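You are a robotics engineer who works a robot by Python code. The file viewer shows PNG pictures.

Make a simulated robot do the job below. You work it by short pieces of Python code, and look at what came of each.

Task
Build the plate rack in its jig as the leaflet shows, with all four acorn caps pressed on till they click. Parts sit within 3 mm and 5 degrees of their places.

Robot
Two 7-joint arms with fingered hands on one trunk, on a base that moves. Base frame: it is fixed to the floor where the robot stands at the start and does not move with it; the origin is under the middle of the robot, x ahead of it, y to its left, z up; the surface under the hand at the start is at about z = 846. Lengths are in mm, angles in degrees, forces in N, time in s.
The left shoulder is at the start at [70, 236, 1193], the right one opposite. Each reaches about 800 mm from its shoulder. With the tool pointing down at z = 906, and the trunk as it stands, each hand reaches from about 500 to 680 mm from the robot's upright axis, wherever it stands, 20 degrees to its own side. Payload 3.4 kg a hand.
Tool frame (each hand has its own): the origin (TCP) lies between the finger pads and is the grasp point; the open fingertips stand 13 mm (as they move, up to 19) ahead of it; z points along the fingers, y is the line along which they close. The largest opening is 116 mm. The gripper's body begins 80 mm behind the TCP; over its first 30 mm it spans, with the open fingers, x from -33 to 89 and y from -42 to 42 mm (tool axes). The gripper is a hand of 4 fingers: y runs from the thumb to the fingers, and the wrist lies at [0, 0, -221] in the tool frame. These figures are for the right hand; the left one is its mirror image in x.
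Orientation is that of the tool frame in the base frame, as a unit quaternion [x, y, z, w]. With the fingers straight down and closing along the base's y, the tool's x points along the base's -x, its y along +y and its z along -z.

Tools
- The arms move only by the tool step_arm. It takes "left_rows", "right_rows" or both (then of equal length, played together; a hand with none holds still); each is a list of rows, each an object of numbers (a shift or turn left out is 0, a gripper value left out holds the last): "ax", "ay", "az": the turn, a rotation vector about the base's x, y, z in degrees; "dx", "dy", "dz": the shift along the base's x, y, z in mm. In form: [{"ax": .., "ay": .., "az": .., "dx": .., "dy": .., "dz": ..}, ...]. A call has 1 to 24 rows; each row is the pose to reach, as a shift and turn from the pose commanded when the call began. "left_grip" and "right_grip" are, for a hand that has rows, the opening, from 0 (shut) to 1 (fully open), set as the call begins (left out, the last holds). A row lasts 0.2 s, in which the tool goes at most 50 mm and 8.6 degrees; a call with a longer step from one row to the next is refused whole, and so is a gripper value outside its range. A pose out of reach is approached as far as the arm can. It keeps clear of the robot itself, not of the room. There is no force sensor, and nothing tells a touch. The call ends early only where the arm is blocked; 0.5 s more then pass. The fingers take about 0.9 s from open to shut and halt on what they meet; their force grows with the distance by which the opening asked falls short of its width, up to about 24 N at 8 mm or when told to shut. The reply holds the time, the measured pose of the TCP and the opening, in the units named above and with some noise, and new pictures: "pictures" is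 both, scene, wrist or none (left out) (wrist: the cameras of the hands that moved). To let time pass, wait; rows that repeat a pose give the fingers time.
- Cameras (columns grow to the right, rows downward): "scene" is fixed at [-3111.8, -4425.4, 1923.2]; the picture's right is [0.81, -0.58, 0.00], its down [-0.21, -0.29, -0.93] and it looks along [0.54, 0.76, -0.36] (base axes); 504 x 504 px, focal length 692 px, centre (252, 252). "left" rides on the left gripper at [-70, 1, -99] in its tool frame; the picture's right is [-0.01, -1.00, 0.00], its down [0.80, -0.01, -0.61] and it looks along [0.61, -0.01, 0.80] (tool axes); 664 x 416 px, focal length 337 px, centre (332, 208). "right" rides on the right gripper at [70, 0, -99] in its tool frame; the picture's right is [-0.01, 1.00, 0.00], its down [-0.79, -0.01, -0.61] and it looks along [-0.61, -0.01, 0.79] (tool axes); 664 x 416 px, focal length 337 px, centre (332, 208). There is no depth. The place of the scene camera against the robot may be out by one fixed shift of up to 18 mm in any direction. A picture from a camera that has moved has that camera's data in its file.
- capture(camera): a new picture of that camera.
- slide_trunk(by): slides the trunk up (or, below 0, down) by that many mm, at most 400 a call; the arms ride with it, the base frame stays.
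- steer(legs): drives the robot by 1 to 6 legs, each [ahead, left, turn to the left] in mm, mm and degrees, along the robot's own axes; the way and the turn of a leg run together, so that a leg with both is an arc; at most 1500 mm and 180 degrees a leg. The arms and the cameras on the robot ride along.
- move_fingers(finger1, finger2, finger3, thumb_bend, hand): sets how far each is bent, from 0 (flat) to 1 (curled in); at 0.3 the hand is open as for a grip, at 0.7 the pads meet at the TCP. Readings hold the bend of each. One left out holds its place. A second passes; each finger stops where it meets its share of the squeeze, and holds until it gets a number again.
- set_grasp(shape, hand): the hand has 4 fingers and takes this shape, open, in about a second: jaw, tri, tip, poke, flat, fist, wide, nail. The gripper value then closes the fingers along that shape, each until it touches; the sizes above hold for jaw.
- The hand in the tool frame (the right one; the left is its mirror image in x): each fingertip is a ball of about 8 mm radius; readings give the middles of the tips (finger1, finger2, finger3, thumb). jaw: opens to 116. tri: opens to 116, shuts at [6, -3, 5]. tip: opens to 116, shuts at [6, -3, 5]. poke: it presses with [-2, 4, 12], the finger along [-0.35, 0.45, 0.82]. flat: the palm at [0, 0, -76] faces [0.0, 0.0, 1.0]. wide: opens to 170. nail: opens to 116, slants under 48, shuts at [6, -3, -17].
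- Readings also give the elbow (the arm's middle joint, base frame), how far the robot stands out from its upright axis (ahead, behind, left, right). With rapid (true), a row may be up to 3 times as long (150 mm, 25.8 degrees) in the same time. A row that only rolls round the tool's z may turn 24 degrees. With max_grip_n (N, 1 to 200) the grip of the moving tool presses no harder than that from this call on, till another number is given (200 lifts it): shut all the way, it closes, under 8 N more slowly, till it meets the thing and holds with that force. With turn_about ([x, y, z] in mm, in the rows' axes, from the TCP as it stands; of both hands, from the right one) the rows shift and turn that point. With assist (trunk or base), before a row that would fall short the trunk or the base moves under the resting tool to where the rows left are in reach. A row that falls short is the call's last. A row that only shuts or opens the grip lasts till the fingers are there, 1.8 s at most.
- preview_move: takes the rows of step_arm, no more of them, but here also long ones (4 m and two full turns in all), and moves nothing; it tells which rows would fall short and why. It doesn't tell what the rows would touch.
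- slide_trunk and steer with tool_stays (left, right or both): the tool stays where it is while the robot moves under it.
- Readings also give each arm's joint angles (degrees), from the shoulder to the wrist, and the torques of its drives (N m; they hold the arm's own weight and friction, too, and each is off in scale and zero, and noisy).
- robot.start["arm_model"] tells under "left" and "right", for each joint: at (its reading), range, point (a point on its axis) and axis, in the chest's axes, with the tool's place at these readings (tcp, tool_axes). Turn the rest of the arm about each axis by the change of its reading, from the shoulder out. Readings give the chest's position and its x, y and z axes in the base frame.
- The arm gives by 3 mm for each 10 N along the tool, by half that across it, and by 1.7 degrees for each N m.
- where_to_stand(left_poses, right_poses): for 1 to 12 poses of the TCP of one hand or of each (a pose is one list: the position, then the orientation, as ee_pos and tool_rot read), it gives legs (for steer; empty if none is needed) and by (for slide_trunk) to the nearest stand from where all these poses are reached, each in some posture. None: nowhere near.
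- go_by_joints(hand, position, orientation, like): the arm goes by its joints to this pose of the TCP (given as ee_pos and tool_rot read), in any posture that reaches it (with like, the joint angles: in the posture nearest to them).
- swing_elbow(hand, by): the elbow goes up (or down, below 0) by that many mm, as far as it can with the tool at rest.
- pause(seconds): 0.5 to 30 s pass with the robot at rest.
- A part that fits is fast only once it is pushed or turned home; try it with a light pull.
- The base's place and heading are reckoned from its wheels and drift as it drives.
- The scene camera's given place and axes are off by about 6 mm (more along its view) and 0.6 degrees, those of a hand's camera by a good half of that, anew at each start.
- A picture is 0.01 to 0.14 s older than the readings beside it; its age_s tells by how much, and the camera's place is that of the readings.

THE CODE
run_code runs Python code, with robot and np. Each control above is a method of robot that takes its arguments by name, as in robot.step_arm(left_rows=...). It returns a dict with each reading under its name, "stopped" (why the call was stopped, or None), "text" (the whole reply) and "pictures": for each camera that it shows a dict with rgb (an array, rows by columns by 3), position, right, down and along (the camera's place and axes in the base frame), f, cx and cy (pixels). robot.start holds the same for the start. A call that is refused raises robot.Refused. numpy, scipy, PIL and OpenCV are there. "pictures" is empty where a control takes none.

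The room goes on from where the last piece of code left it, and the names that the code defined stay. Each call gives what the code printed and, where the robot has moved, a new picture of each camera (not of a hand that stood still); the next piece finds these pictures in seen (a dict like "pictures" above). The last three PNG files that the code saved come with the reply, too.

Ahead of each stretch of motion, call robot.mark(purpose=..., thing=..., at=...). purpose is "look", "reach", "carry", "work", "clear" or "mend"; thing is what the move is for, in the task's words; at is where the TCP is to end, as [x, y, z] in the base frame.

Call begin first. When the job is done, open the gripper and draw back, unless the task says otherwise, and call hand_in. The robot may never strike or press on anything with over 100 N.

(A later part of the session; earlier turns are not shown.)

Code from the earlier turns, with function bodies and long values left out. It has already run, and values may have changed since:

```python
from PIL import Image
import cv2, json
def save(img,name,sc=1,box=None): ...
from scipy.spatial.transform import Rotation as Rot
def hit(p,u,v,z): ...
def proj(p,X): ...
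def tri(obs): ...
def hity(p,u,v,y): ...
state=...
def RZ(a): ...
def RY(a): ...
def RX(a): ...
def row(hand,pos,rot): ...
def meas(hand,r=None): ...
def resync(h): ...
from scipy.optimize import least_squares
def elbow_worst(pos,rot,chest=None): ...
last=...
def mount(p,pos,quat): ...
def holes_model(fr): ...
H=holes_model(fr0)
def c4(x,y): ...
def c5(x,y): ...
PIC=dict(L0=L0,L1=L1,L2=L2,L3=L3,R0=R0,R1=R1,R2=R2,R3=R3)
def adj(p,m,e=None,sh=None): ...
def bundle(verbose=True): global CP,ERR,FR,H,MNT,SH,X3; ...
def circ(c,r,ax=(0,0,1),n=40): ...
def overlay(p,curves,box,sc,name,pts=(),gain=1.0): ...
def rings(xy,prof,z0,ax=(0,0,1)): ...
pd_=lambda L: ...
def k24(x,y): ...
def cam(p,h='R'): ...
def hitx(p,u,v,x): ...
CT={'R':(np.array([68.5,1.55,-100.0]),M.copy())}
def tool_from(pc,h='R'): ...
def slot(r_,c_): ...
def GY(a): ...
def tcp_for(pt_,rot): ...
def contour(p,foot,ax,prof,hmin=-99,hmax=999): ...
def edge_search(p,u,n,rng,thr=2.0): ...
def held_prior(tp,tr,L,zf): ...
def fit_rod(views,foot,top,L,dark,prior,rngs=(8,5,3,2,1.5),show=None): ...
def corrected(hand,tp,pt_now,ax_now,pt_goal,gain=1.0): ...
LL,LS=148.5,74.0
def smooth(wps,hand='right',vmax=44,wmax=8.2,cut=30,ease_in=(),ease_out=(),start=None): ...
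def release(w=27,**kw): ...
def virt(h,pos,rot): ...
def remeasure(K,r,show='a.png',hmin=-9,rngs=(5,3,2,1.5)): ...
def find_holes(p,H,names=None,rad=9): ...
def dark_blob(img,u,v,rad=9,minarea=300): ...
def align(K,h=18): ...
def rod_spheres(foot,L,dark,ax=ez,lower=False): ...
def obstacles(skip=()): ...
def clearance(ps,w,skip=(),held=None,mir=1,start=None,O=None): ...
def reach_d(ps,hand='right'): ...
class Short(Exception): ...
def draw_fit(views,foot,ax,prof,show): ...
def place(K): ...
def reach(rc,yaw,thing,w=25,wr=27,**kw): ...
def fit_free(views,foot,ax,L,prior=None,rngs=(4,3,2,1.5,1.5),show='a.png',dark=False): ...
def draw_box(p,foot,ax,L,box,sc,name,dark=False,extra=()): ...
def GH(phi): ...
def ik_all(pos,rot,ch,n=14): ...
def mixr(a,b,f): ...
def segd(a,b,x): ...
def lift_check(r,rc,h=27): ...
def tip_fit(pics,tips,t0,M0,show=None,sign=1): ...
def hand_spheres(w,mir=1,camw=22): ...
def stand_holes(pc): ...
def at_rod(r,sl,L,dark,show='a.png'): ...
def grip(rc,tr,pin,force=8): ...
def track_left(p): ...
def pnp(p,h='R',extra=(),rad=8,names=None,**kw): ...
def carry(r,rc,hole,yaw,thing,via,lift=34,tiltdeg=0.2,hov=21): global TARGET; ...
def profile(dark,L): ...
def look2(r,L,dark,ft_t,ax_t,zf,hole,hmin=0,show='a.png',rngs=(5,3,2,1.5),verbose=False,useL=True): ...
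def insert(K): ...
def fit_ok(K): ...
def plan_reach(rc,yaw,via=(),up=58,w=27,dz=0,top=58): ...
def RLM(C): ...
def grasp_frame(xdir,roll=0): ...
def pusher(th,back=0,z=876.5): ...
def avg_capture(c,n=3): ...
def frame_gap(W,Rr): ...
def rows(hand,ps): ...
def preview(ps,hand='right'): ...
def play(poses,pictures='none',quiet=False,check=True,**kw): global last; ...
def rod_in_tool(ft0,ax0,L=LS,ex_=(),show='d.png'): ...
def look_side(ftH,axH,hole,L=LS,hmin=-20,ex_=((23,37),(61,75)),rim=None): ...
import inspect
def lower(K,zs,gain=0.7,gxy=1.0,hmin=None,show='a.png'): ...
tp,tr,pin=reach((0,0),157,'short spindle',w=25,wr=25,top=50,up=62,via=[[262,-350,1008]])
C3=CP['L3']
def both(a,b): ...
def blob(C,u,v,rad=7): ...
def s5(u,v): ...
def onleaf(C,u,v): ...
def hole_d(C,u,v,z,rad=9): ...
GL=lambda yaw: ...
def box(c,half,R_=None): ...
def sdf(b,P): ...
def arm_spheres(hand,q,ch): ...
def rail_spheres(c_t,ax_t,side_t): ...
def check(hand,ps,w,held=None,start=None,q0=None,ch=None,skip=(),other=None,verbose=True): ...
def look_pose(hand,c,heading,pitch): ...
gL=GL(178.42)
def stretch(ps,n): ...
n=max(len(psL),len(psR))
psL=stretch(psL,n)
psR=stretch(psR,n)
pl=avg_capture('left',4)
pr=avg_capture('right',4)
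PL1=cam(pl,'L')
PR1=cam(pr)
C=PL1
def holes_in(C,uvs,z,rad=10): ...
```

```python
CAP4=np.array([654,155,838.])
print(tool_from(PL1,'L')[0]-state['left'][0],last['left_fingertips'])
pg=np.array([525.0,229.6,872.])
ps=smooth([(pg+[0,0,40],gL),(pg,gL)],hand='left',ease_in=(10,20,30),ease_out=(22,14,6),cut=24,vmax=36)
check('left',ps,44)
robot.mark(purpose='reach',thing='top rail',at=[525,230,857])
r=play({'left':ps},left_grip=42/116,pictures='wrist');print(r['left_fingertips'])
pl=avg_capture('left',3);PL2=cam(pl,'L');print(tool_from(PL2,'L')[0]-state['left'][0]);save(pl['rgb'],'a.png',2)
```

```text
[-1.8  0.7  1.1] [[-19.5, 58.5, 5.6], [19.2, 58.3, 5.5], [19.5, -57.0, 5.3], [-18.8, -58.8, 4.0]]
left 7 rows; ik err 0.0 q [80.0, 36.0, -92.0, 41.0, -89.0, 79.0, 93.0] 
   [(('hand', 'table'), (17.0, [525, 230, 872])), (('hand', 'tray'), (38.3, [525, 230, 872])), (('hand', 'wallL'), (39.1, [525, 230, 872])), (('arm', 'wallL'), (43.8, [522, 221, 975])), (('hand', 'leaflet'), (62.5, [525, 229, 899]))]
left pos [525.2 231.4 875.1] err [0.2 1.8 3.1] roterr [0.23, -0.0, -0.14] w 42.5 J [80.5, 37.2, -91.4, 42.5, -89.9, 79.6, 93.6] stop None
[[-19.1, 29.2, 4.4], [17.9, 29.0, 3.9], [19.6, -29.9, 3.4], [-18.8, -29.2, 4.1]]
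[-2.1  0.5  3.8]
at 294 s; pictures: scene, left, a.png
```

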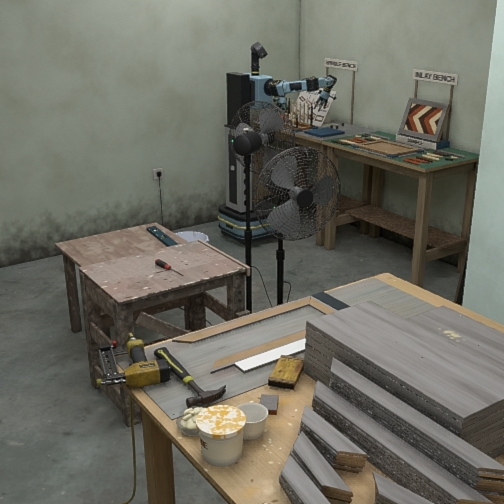

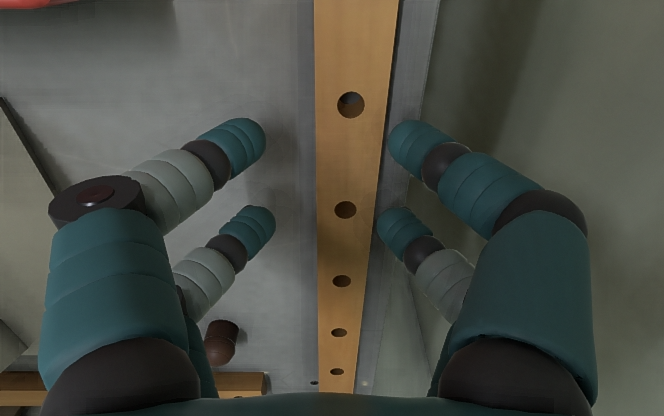

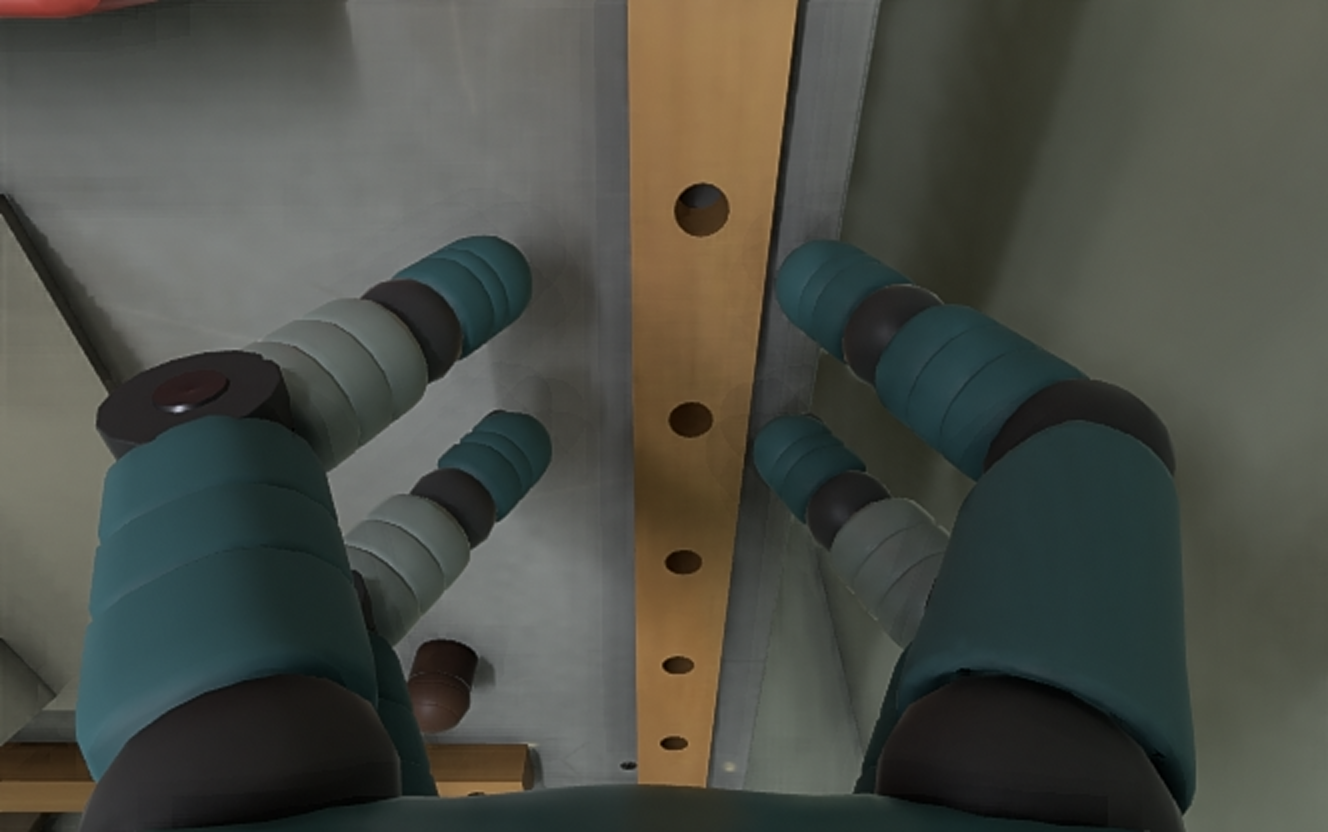

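```python
pl=avg_capture('left',3);PL2=cam(pl,'L');C=PL2
r0=robot.capture(camera='left');print(r0['left_ee_pos'],r0['left_tool_rot'],r0['left_fingertips'])
print(pl['position'],pl['right'],pl['down'],pl['along'])
print(holes_in(C,[(351,105)],852.5,18),holes_in(C,[(345.5,210),(341.5,281),(339,332),(337,372)],852.5,13))
tp,tr=meas('left',r0);T=tp+tr.apply(np.array(r0['left_fingertips']))-[0,0,3.7];print(T,proj(C,T))
im=overlay(C,[(circ(t,8,np.array(C['position'])-t),(255,0,0)) for t in T],(160,60,520,320),3,None);Image.fromarray(im).save('a.png')
```

```text
Traceback (most recent call last):
  File "code126", line 2, in <module>
    r0=robot.capture(camera='left');print(r0['left_ee_pos'],r0['left_tool_rot'],r0['left_fingertips'])
                                          ~~^^^^^^^^^^^^^^^
KeyError: 'left_ee_pos'
at 294 s; pictures: none, as the robot has not moved
```

```python
r0=last
print(pl['position'],pl['right'],pl['down'],pl['along'])
print(holes_in(C,[(351,105)],852.5,18),holes_in(C,[(345.5,210),(341.5,281),(339,332),(337,372)],852.5,13))
tp,tr=meas('left',r0);T=tp+tr.apply(np.array(r0['left_fingertips']))-[0,0,3.7];print(T,proj(C,T))
im=overlay(C,[(circ(t,8,(np.array(C['position'])-t)/np.linalg.norm(np.array(C['position'])-t)),(255,0,0)) for t in T],(160,60,520,320),3,None);Image.fromarray(im).save('a.png')
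print(CT['L'][1].round(4).tolist())
```

```text
[453.1 232.1 975.3] [0. 1. 0.] [ 0.8 -0.   0.6] [ 0.6 -0.  -0.8]
[[498.8 238.9 852.5]] [[547.4 237.2 852.5]
 [595.9 235.6 852.5]
 [644.6 233.9 852.5]
 [693.3 232.2 852.5]]
[[505.2 202.8 866.9]
 [542.2 201.9 867.4]
 [545.7 260.7 868.1]
 [507.3 261.2 867.4]] [[248.  140.2]
 [260.7 223.4]
 [403.4 228.8]
 [416.6 143.4]]
[[-0.0095, 0.7965, 0.6046], [-0.9999, -0.0052, -0.0088], [-0.0039, -0.6046, 0.7965]]
at 294 s; pictures: a.png
```

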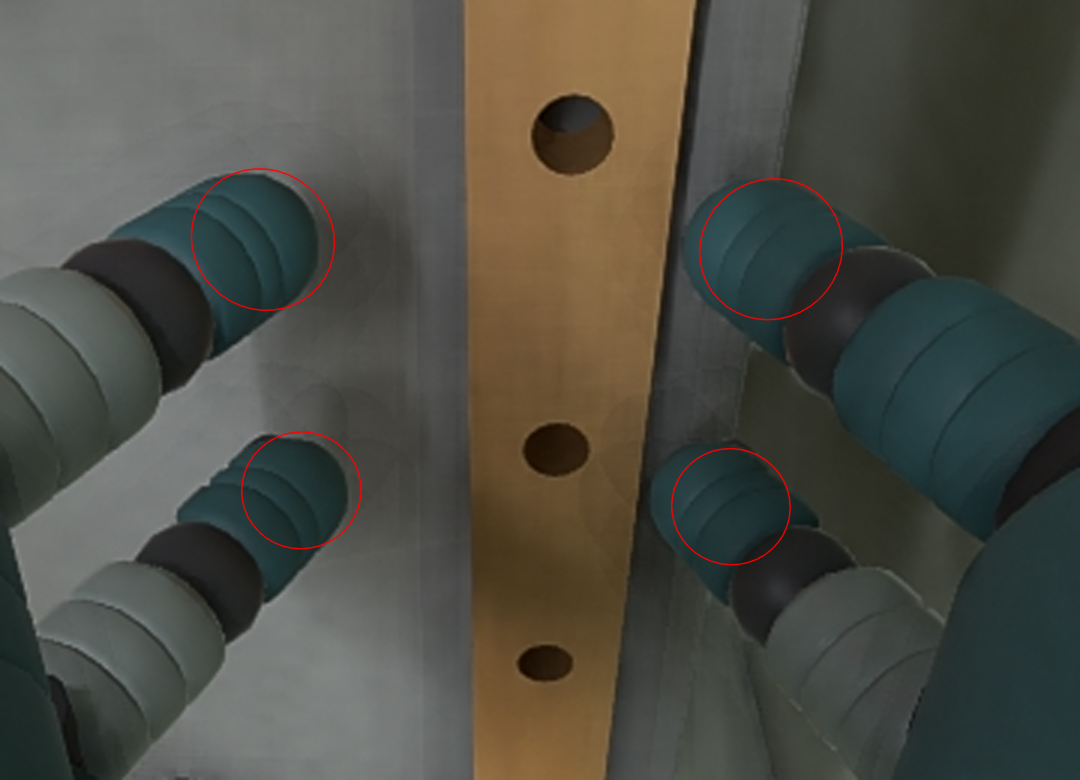

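```python
for nm,a,b,z in [('rail2 foot corner',(290,269.5),(265.5,372),838),('screw',(327,280.5),(314,382.5),838),('spot',(365,281),(365,384),838),('cap ball',(261,237),(219.5,350.5),855),('leaf corner',(146,44),(2,97),843),('foot corner',(206.5,251),(27,349),843)]:
    print(nm,hit(PL1,*a,z),hit(PL2,*b,z),tri([(PL1,*a),(PL2,*b)]))
print(last['text'])
print(tri([(PL1,339.5,244),(PL2,337,372)]),tri([(PL1,344,90),(PL2,345.5,210)]))
```

```text
rail2 foot corner [718.2 174.1 838. ] [721.  174.9 838. ] (array([715.5, 175.3, 840.6]), [[0.7, 0.1], [-0.9, -0.2]])
screw [736.5 213.  838. ] [739.2 212.8 838. ] (array([733.1, 213.2, 840.9]), [[0.1, 0.0], [-0.1, -0.0]])
spot [738.1 254.6 838. ] [742.8 255.4 838. ] (array([732.5, 254.3, 842.8]), [[0.3, 0.0], [-0.4, -0.0]])
cap ball [656.1 155.1 855. ] [659.2 156.  855. ] (array([654.2, 156.8, 857.6]), [[1.1, 0.4], [-1.5, -0.4]])
leaf corner [496.  100.8 843. ] [496.6 103.6 843. ] (array([497.6,  98.4, 837.9]), [[0.6, 1.1], [-1.4, -1.6]])
foot corner [684.4  94.7 843. ] [674.9  12.1 843. ] (array([584.8, 129.5, 917.4]), [[-18.0, -30.9], [33.1, 52.0]])
time_s: 293.7
left_ee_pos: [525.2, 231.4, 875.1]
left_tool_rot: [1.0, -0.015, 0.0, -0.002]
left_gripper_width: 42.5
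left_shape: jaw
left_bend: [0.56, 0.56, 0.56, 0.55]
left_fingertips: [[-19.1, 29.2, 4.4], [17.9, 29.0, 3.9], [19.6, -29.9, 3.4], [-18.8, -29.2, 4.1]]
left_joint angles: [80.5, 37.2, -91.4, 42.5, -89.9, 79.6, 93.6]
left_joint torques: [14.34, 0.0, 3.84, -0.46, -0.25, 0.28, -0.03]
left_elbow: [224.2, 232.3, 1153.3]
right_ee_pos: [369.6, -429.6, 1022.9]
right_tool_rot: [0.85, -0.49, -0.168, -0.097]
right_gripper_width: 116.0
right_shape: jaw
right_bend: [0.3, 0.3, 0.3, 0.29]
right_fingertips: [[19.3, 66.1, 5.1], [-18.6, 66.0, 5.1], [-18.4, -66.2, 5.2], [18.1, -65.5, 5.1]]
right_joint angles: [111.0, 64.4, -110.1, 94.0, -59.0, 89.3, -2.7]
right_joint torques: [13.28, -3.03, 7.29, 0.03, 0.26, 0.06, 0.05]
right_elbow: [128.7, -618.2, 1232.9]
left joints allow a turn about the tool's z of: [260.0, -80.0]
trunk travel left (down, up): [-697.0, 243.0]
robot x, y, heading: [-79.7, -147.3, -0.0]
stands out: [644.0, 263.0, 443.0, 539.0]
chest position: [-76.6, -148.3, 1191.9]
chest axes: [[1.0, 0.0005, -0.0032], [-0.0005, 1.0, 0.0002], [0.0032, -0.0002, 1.0]]
(array([646.1, 229.3, 876.5]), [[3.5, 0.1], [-5.1, -0.1]]) (array([509.1, 232.1, 902.3]), [[6.0, -0.2], [-12.0, 0.2]])
at 294 s; pictures: none, as the robot has not moved
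```

```python
save(np.clip(pl['rgb']*1.3,0,255).astype(np.uint8),'a.png',9,(280,310,400,410))
print(proj(PL2,[[710.5,231.7,852.5],[741.5,230.6,852.5],[758,230,852.5],[450.4,240.4,852.5],[433,241,852.5],[385,242,852.5]]))
pr=avg_capture('right',4);PR2=cam(pr)
print(proj(PR2,[[362,236,852],[385,242,852],[433,241,852],[500,238,852]]))
save(np.concatenate([PR1['rgb'][240:340,60:300],pr['rgb'][240:340,60:300]],0),'b.png',5)
print(hit(PL2,440,0,838),hit(PL2,400,230,838))
```

```text
[[ 336.6  383.3]
 [ 335.5  402. ]
 [ 335.   410.9]
 [ 358.9  -64.2]
 [ 363.4 -153.9]
 [ 381.  -578.3]]
[[177.3 278.5]
 [165.1 277.6]
 [139.5 273.7]
 [101.  267.6]]
[467.7 269.9 838. ] [572.5 267.  838. ]
at 294 s; pictures: a.png, b.png
```

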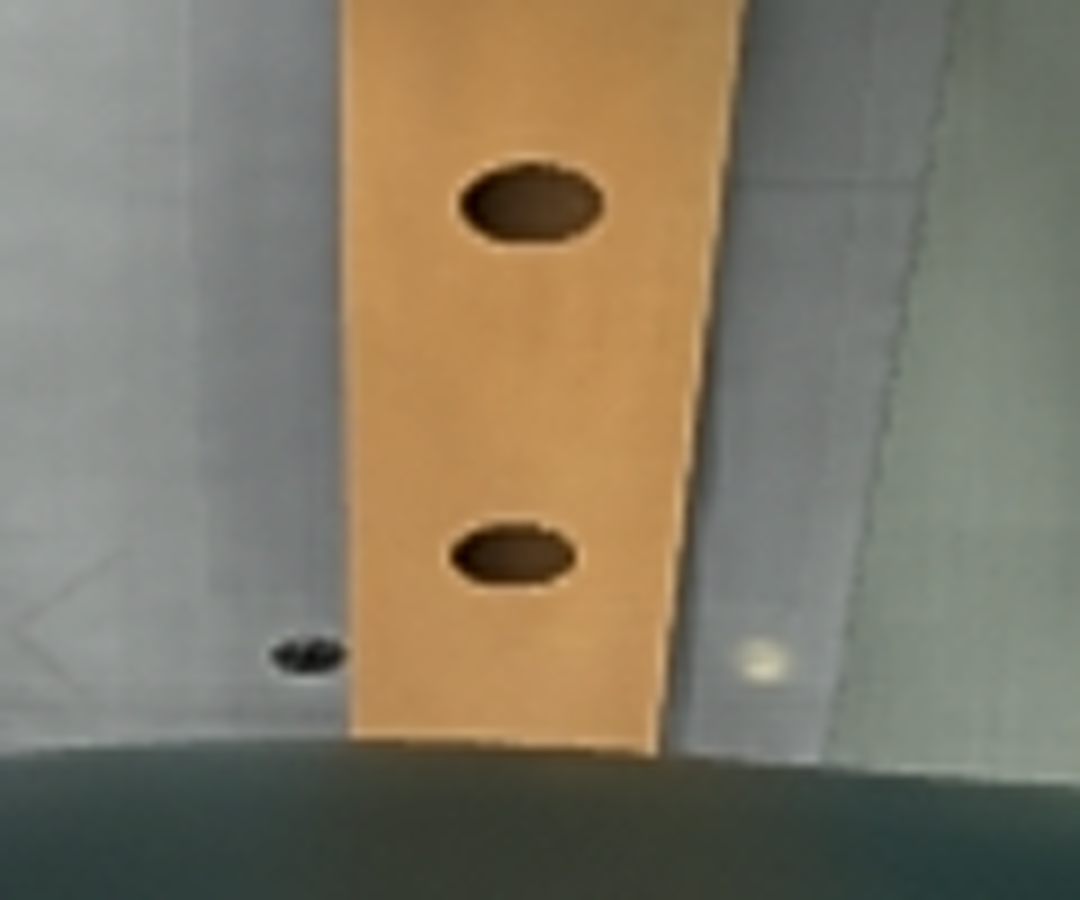

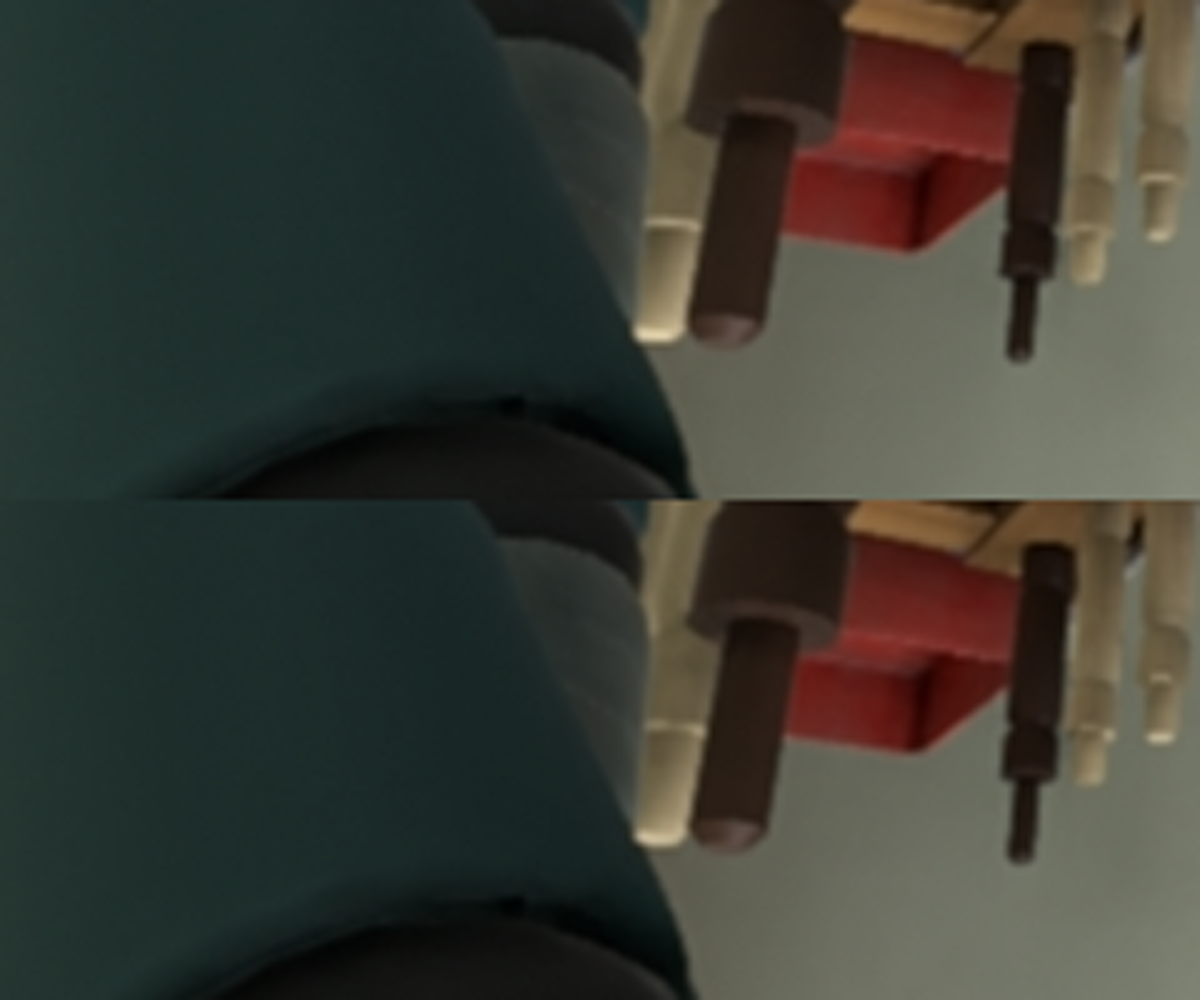

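```python
robot.mark(purpose='reach',thing='top rail',at=[596,237,857])
r=robot.steer(legs=[[72,0,0]],tool_stays='right');last=r
print(r['text'][:200],r['stopped'],r['robot x, y, heading'],r['left_ee_pos'],r['right_ee_pos'],r['chest position'])
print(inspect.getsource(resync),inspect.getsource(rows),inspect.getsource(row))
pl=avg_capture('left',3);PL3=cam(pl,'L');save(pl['rgb'],'a.png',2)
```

```text
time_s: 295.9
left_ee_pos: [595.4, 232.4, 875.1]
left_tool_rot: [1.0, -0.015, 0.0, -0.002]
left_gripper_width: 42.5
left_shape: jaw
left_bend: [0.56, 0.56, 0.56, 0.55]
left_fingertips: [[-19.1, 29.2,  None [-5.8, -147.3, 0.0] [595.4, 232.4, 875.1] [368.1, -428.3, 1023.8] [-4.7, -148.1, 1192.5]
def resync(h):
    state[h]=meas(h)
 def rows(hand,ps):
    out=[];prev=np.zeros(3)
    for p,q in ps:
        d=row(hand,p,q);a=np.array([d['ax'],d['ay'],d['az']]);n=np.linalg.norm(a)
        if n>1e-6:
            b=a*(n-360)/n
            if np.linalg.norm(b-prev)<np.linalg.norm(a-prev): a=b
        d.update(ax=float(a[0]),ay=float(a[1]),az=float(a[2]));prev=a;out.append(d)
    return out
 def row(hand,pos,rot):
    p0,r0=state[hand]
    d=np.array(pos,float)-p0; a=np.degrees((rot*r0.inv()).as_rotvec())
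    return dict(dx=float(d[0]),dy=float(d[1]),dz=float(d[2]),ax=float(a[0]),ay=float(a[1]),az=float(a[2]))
at 296 s; pictures: scene, left, a.png
```

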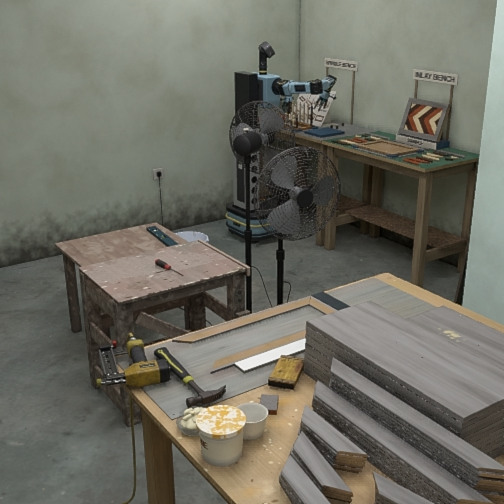

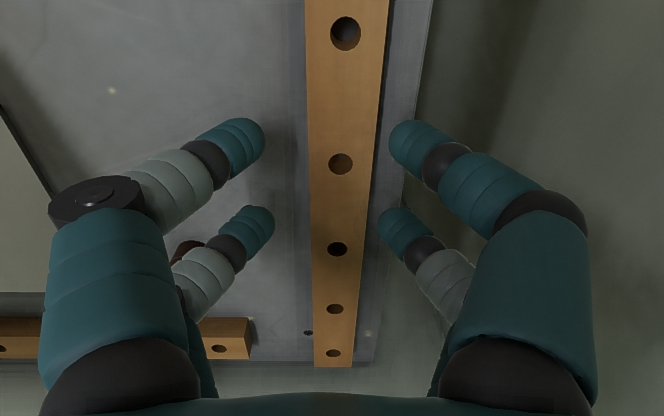

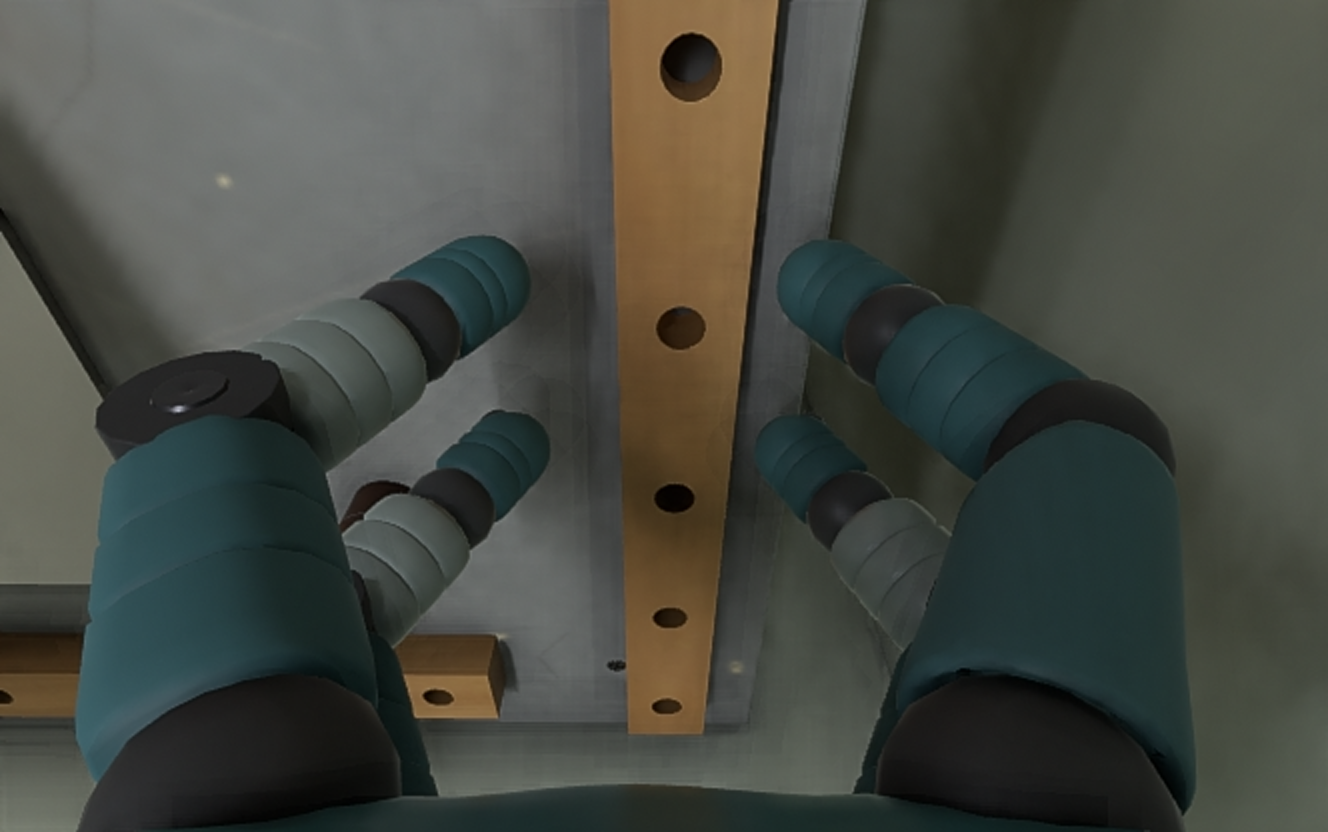

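```python
state['left']=(state['left'][0]+[73.9,0,0],state['left'][1])
C=PL3
HR=np.r_[holes_in(C,[(346,33)],853,22),holes_in(C,[(340.5,164)],853,17),holes_in(C,[(337,249),(335,309),(333,353)],853,13)];print(HR,np.linalg.norm(np.diff(HR,axis=0),axis=1))
zc=C['position'][2]-105.7
T1,T2=hit(C,327,141,zc),hit(C,326.5,225,zc);print(T1,T2)
sl_=np.polyfit(HR[1:,0],HR[1:,1],1);yaw=np.degrees(np.arctan(sl_[0]));yt=np.degrees(np.arctan2(*(T2-T1)[1::-1]));print(yaw,yt)
pitch=np.linalg.norm(HR[-1]-HR[1])/3;ztop=C['position'][2]-(C['position'][2]-853)*47.96/pitch;print('ztop',ztop,'tips over top',zc-ztop)
HR=np.r_[holes_in(C,[(340.5,164)],ztop,17)];d=HR[0]-(T1+T2)/2;print(d)
```

```text
[[547.7 237.4 853. ]
 [596.2 235.5 853. ]
 [644.9 233.8 853. ]
 [693.3 232.  853. ]
 [742.  230.2 853. ]] [48.6 48.7 48.5 48.7]
[577.9 230.7 869.1] [615.4 229.5 869.1]
-2.0994619788344626 -1.925617248836522
ztop 854.6529747380678 tips over top 14.417654064695057
[ -1.3   5.4 -14.4]
at 296 s; pictures: none, as the robot has not moved
```

```python
p0,g0=state['left'];g1=RZ(-0.2)*g0;pg=p0+[-1.0,5.0,-18.2]
robot.mark(purpose='reach',thing='top rail',at=pg.tolist())
r=play({'left':[(p0+[-0.8,4.5,-3],g1),(pg+[0,0,6],g1),(pg,g1)]},pictures='wrist')
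pl=avg_capture('left',3);C=cam(pl,'L')
def rail_in_cam(C,guess,ztop):
    """holes near their guessed world places"""
    U=proj(C,guess);out=[]
    for X,(u,v) in zip(guess,U):
        rad=int(337*8.5/np.linalg.norm(X-C['position']))+3
        b=dark_blob(C['rgb'],u,v,rad,minarea=150) if 0<v<392 else None
        out.append(hit(C,b[0],b[1],ztop) if b else np.full(3,np.nan))
    return np.array(out)
G=np.array([HR[0]+RZ(-2.1).apply([47.96*k,0,0]) for k in range(-1,4)])
HH=rail_in_cam(C,G,854.6);print(HH,np.linalg.norm(np.diff(HH,axis=0),axis=1),C['position'][2]-105.7)
save(pl['rgb'],'a.png',2)
```

```text
left pos [593.8 237.6 854.8] err [-4.1  3.   1. ] roterr [0.23, -0.0, 0.06] w 42.5 J [78.4, 36.3, -91.4, 39.8, -89.8, 77.5, 91.9] stop None
[[546.6 236.8 854.6]
 [592.8 235.1 854.6]
 [639.  233.5 854.6]
 [685.1 231.8 854.6]
 [731.6 230.1 854.6]] [46.3 46.2 46.2 46.5] 846.3700497185887
at 297 s; pictures: scene, left, a.png
```

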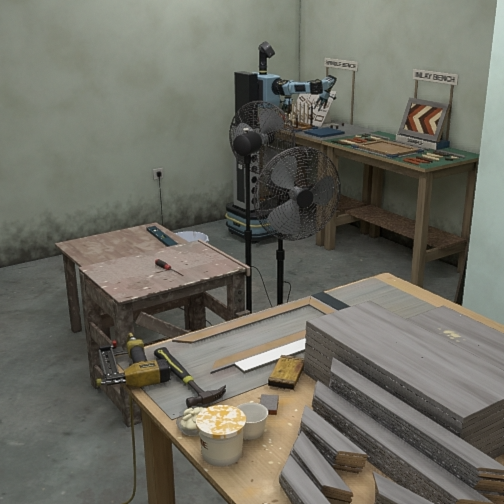

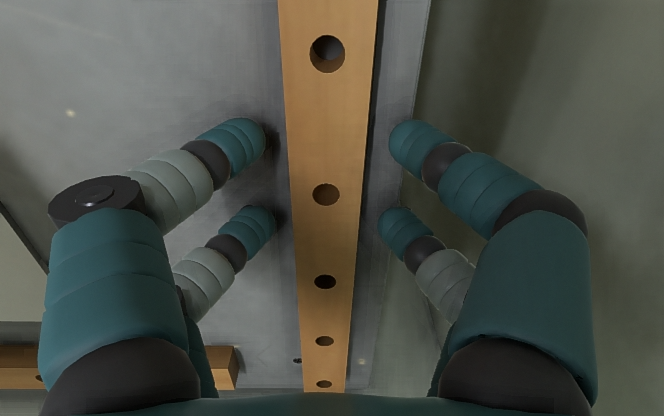

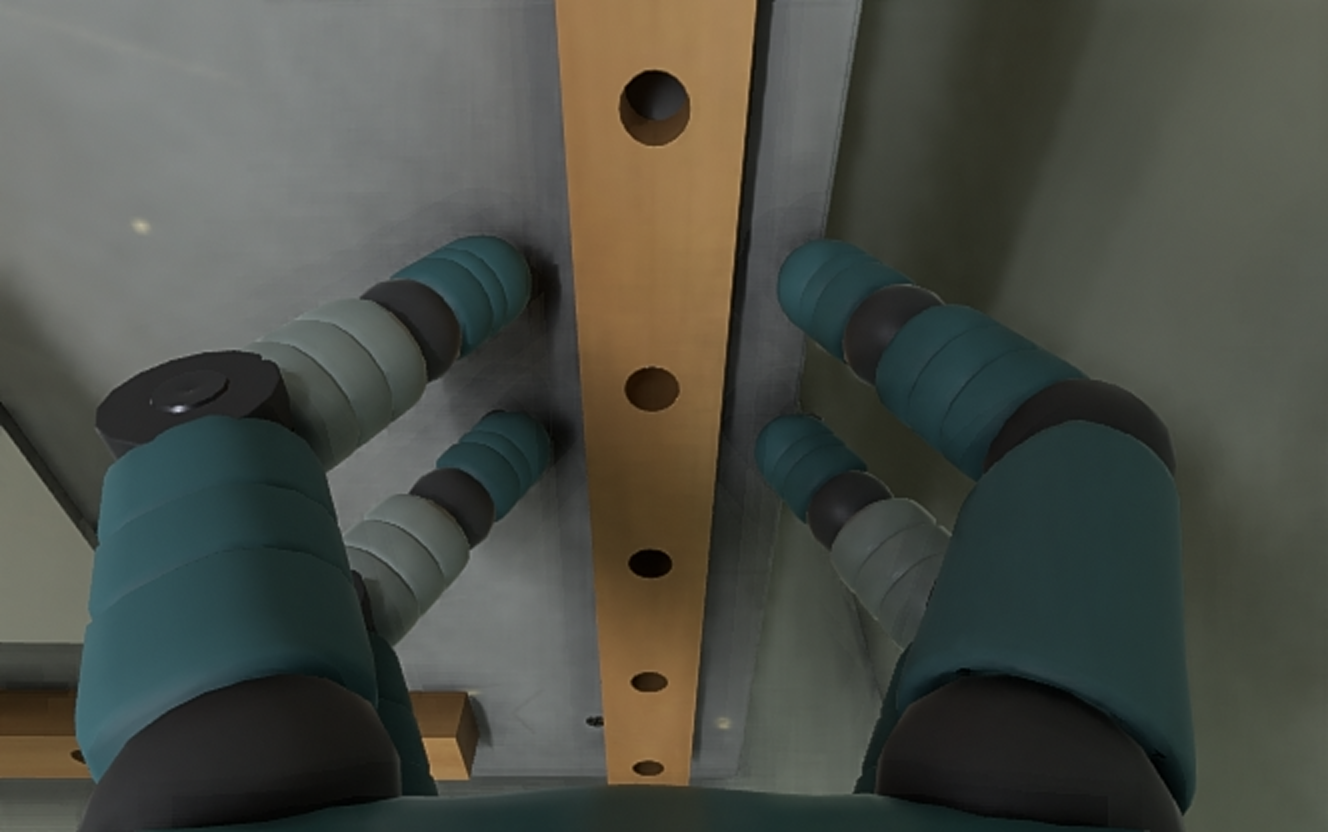

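```python
r=play({'left':[state['left']]},left_grip=0.0,max_grip_n=20,pictures='wrist');print(r['left_fingertips'])
p0,g0=state['left']
robot.mark(purpose='carry',thing='top rail',at=[250,-170,955])
r=play({'left':[(p0+[0,0,z],g0) for z in (3,9,18,30)]},pictures='wrist');print(r['left_fingertips'])
pl=avg_capture('left',4);save(pl['rgb'],'a.png',2);PL4=cam(pl,'L')
```

```text
left pos [593.9 237.4 854.4] err [-4.   2.8  0.6] roterr [0.23, -0.0, 0.06] w 23.8 J [78.3, 36.3, -91.4, 39.8, -89.8, 77.4, 91.9] stop None
[[-18.3, 18.5, 4.3], [19.3, 17.4, 3.6], [19.2, -18.2, 3.8], [-19.1, -17.0, 3.5]]
left pos [594.1 236.5 886.9] err [-3.8  1.9  3.1] roterr [0.23, -0.12, 0.06] w 23.8 J [81.6, 38.8, -91.1, 44.3, -90.2, 80.8, 93.9] stop None
[[-18.3, 18.5, 4.3], [19.3, 17.4, 3.6], [19.2, -18.2, 3.8], [-19.1, -17.0, 3.5]]
at 300 s; pictures: scene, left, a.png
```

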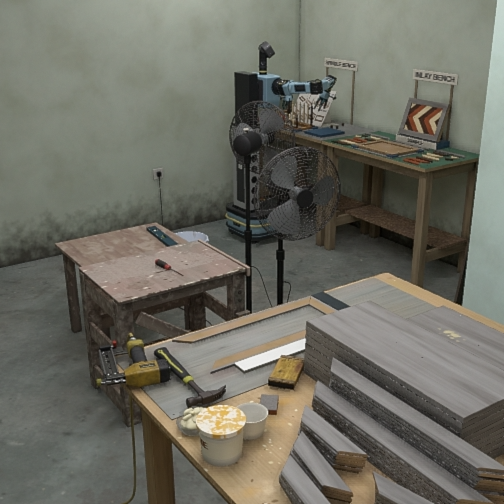

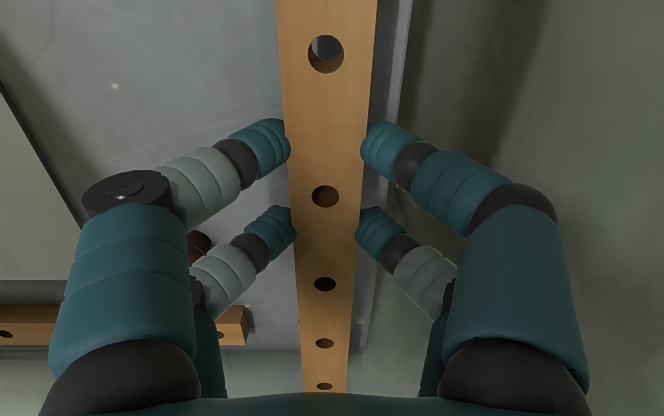

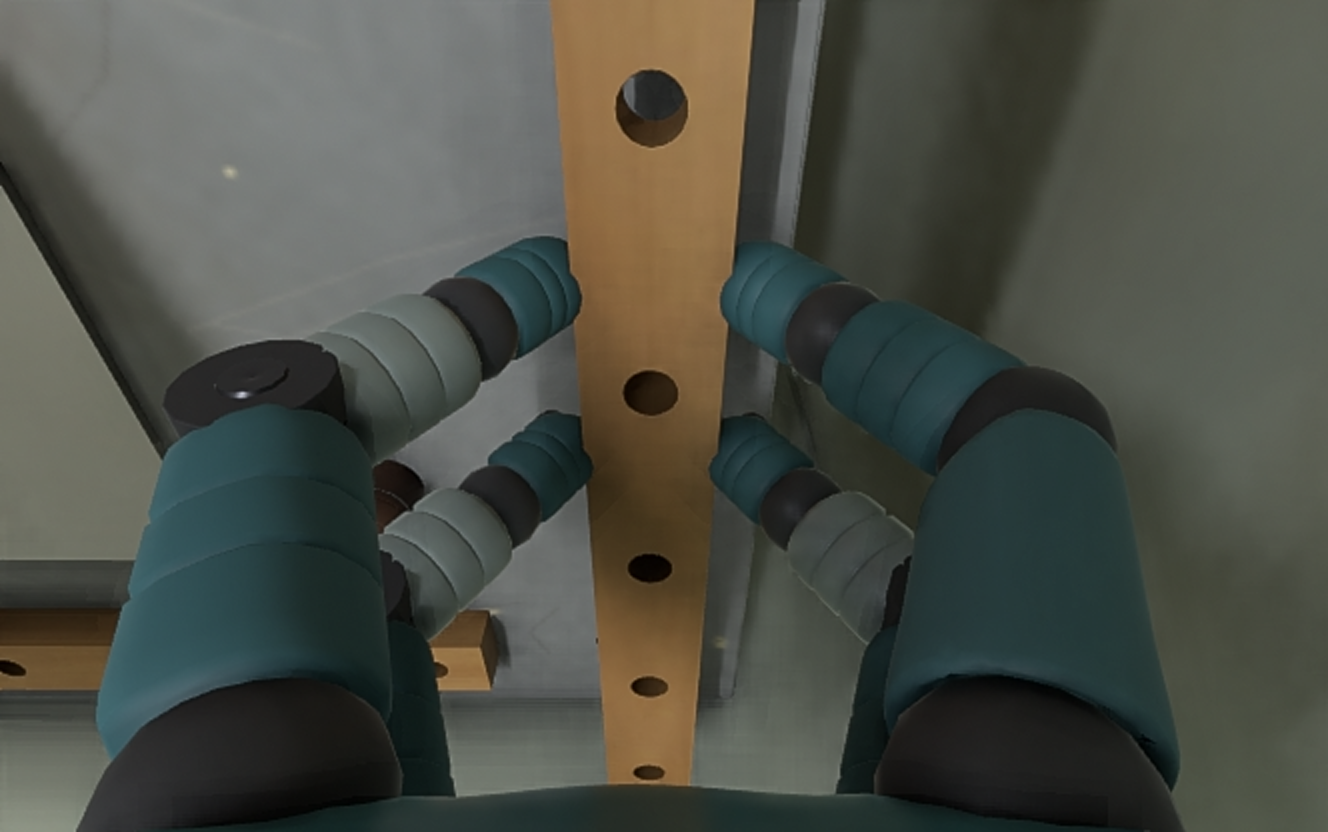

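```python
PITCH=47.96;RW=12.9;RL=161.3;RT=14.;RH=5.05
def rail_feats(ks,edges=()):
    X=[];T=[];tag=[]
    for k in ks:
        a=np.linspace(0,2*np.pi,28,endpoint=False);X+=list(np.c_[k*PITCH+RH*np.cos(a),RH*np.sin(a),0*a]);T+=list(np.c_[-np.sin(a),np.cos(a),0*a]);tag+=[0]*28
    for (a,b) in edges:
        a,b=np.array(a,float),np.array(b,float);n=max(3,int(np.linalg.norm(b-a)/4));X+=list(a+(b-a)*np.linspace(0,1,n)[:,None]);T+=[(b-a)/np.linalg.norm(b-a)]*n;tag+=[1]*n
    return np.array(X),np.array(T),np.array(tag)
def img_normals(C,X,T):
    u=proj(C,X);t=proj(C,X+T*0.05)-u;t/=np.linalg.norm(t,axis=1,keepdims=True);return u,np.c_[-t[:,1],t[:,0]]
def greenish(c): return (c[:,1]>c[:,0]*1.08)&(c[:,1]>c[:,2]*0.985)
def rail_in_tool(p,h='L',c0=(0,0,3),R0=None,ks=(-1,0,1,2,3),show='a.png',rngs=(8,5,3,2,1.5),span=(-56,150)):
    C=virt(h,np.zeros(3),Rot.identity());C['rgb']=p['rgb'];C['f']=p['f']
    c=np.array(c0,float);R_=R0 or (RX(180) if h=='L' else RY(180))
    X,T,tag=rail_feats(ks,[([span[0],RW,0],[span[1],RW,0]),([span[1],-RW,0],[span[0],-RW,0])]);R00=R_
    for rng in rngs:
        u,n=img_normals(C,c+R_.apply(X),R_.apply(T));off,w,co,ci=edge_search(C,u,n,rng);w=w*~greenish(co)*~greenish(ci)*(u[:,1]<390);e=u+n*off[:,None]
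        def f(x):
            Rx=R_*Rot.from_rotvec(x[3:6]/150);d=(((proj(C,c+x[:3]+Rx.apply(X))-e)*n).sum(1)+x[6+tag]*337/np.linalg.norm(c+R_.apply(X)-C['position'],axis=1))/(0.25*rng+0.1)
            return np.r_[0.5*w*np.sign(d)*np.sqrt(np.log1p(d*d)),np.degrees((R00.inv()*Rx).as_rotvec()[0])/1.0,x[6:]/0.3]
        x=least_squares(f,np.zeros(8)).x;c=c+x[:3];R_=R_*Rot.from_rotvec(x[3:6]/150)
    if show:
        im=overlay(C,[],(250,0,410,400),3,None)
        for a in proj(C,c+R_.apply(X)): cv2.circle(im,tuple(np.round((a-[250,0])*3-.5).astype(int).tolist()),1,(255,0,0),-1)
        Image.fromarray(im).save(show)
    print('rail in tool',c.round(2).tolist(),'rot',np.degrees((R_*(RX(180) if h=='L' else RY(180)).inv()).as_rotvec()).round(2).tolist(),'bias',x[6:].round(2).tolist())
    return c,R_
rc_t,rR_t=rail_in_tool(pl,c0=(1,0,3))
held=rail_spheres(rc_t+[0,0,7],[1,0,0],[0,1,0])
FC=(H['F0']+H['F6'])/2
p0,g0=state['left']
wps=[([588,225,1000],GL(178.2)),([562,175,1105],GL(176)),([510,80,1142],GL(165)),([445,-10,1125],GL(130)),([350,-120,1090],GL(97)),([300,-168,1040],GL(88.42)),([282,-172,992],GL(88.42))]
ps=smooth(wps,hand='left',ease_in=(20,30),ease_out=(26,18,10,4),cut=36,vmax=38,wmax=7)
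RH_=meas('right');other=np.r_[np.c_[RH_[0]+RH_[1].apply(hand_spheres(116)[:,:3]),hand_spheres(116)[:,3]],arm_spheres('right',last['right_joint angles'],last['chest position'])]
check('left',ps,26,held=held,other=other,skip=('tray','table'));print(np.array(check.Q).max(0).round(),np.array(check.Q).min(0).round(),max(elbow_worst(p,g)[0][1] for p,g in ps),preview(ps,'left'))
```

```text
rail in tool [1.54, 0.92, 1.39] rot [0.36, 0.0, 0.31] bias [-0.14, -0.03]
left 26 rows; ik err 0.0 q [93.0, 14.0, -89.0, 119.0, -86.0, 90.0, 104.0] 
   [(('held', 'leaflet'), (5.7, [538, 131, 1122])), (('held', 'F0'), (22.5, [282, -172, 992])), (('held', 'F6'), (22.5, [282, -172, 992])), (('hand', 'F3'), (27.3, [282, -172, 992])), (('arm', 'wallL'), (31.1, [578, 206, 1040]))]
[106.  43. -79. 119. -75. 109. 116.] [ 83.  14. -91.  44. -90.  83.  94.] 254.25323041532982 True
at 300 s; pictures: scene, a.png
```

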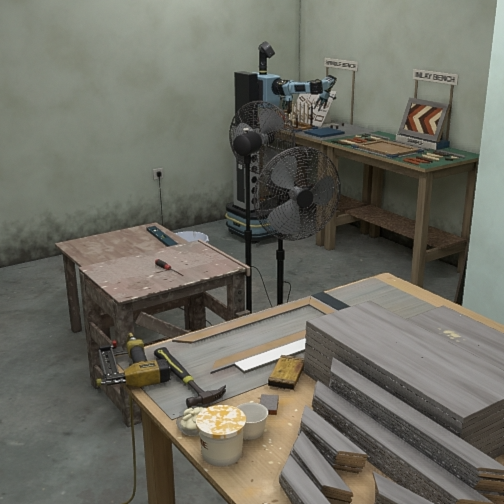

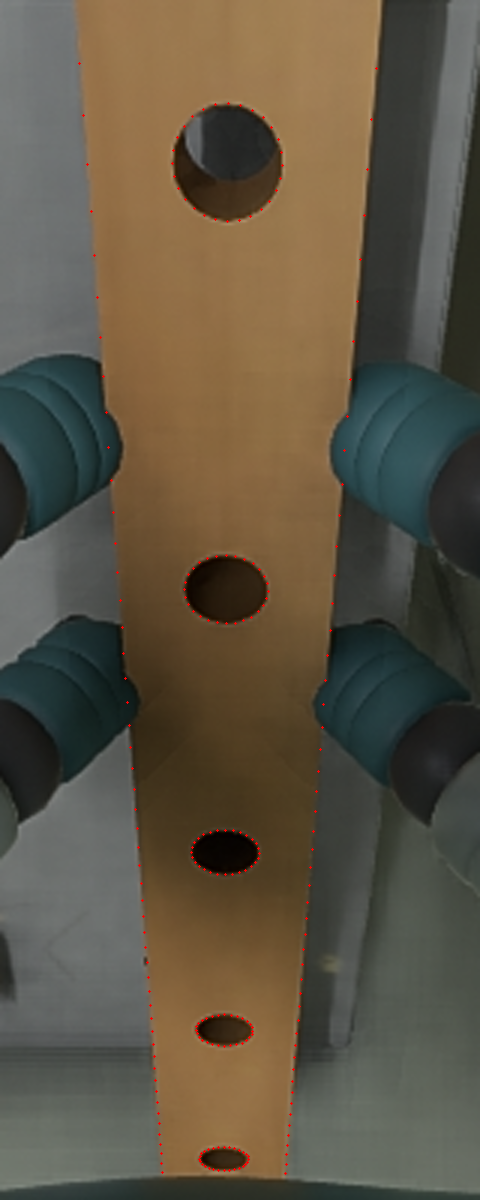

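```python
gF=RZ(-1.58)*RZ(90)*RZ(180)*rR_t.inv()   # rail's +x toward -y, top face up
print(gF.apply([1,0,0]),gF.apply([0,0,1]),np.degrees((gF*GL(88.42).inv()).as_rotvec()))
hov=FC+[27,0,LS+24.7+7+RT]-gF.apply(rc_t)
wps=[([586,227,1000],GL(178.2)),([545,190,1128],GL(180)),([495,85,1148],GL(172)),([440,-10,1128],GL(135)),([350,-120,1092],GL(99)),([298,-168,1040],gF),(hov,gF)]
ps=smooth(wps,hand='left',ease_in=(20,30),ease_out=(26,18,10,4),cut=36,vmax=39,wmax=7.2)
c=check('left',ps,26,held=held,other=other,skip=('tray','table'));print(hov,np.array(check.Q).max(0).round(),max(elbow_worst(p,g)[0][1] for p,g in ps),preview(ps,'left'))
assert c>14 and max(elbow_worst(p,g)[0][1] for p,g in ps)<272
robot.mark(purpose='carry',thing='top rail',at=(hov-[27,0,31.7]).tolist())
r=play({'left':ps[:12]},pictures='wrist');PLa=cam(r['pictures']['left'],'L');print(r['left_fingertips'],r['left_elbow'])
r=play({'left':ps[12:]+[ps[-1]]},pictures='wrist');print(r['left_fingertips'])
pl=avg_capture('left',4);pr=avg_capture('right',4);save(pl['rgb'],'a.png',2);save(pr['rgb'],'b.png',4,(200,130,460,370))
```

```text
[-0. -1. -0.] [-0.  0. -1.] [0.  0.4 0.3]
left 27 rows; ik err 0.0 q [93.0, 15.0, -89.0, 120.0, -87.0, 90.0, 105.0] 
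   [(('held', 'F0'), (15.9, [278, -168, 987])), (('held', 'F6'), (17.0, [278, -168, 987])), (('arm', 'wallL'), (20.6, [535, 168, 1132])), (('held', 'leaflet'), (23.0, [512, 121, 1141])), (('hand', 'F3'), (23.0, [278, -168, 987]))]
[ 278.1 -168.4  987.1] [107.  46. -78. 120. -74. 110. 124.] 265.8318982474323 True
left pos [ 473.1   58.9 1147. ] err [-5.7  2.   4.9] roterr [0.21, -0.15, -0.3] w 23.9 J [112.4, 44.2, -88.7, 90.9, -73.5, 106.3, 120.0] stop None
[[-18.3, 18.5, 4.3], [19.3, 17.4, 3.6], [19.2, -18.2, 3.8], [-19.1, -17.0, 3.5]] [259.9, 257.7, 1276.4]
left pos [ 276.4 -165.6  990.7] err [-1.7  2.8  3.6] roterr [-0.0, 0.29, -0.19] w 24.1 J [99.2, 15.7, -92.7, 121.8, -82.3, 85.1, 104.2] stop None
[[-18.3, 18.5, 4.3], [19.3, 17.4, 3.6], [19.2, -18.2, 3.8], [-19.1, -17.0, 3.5]]
at 307 s; pictures: scene, left, a.png, b.png
```

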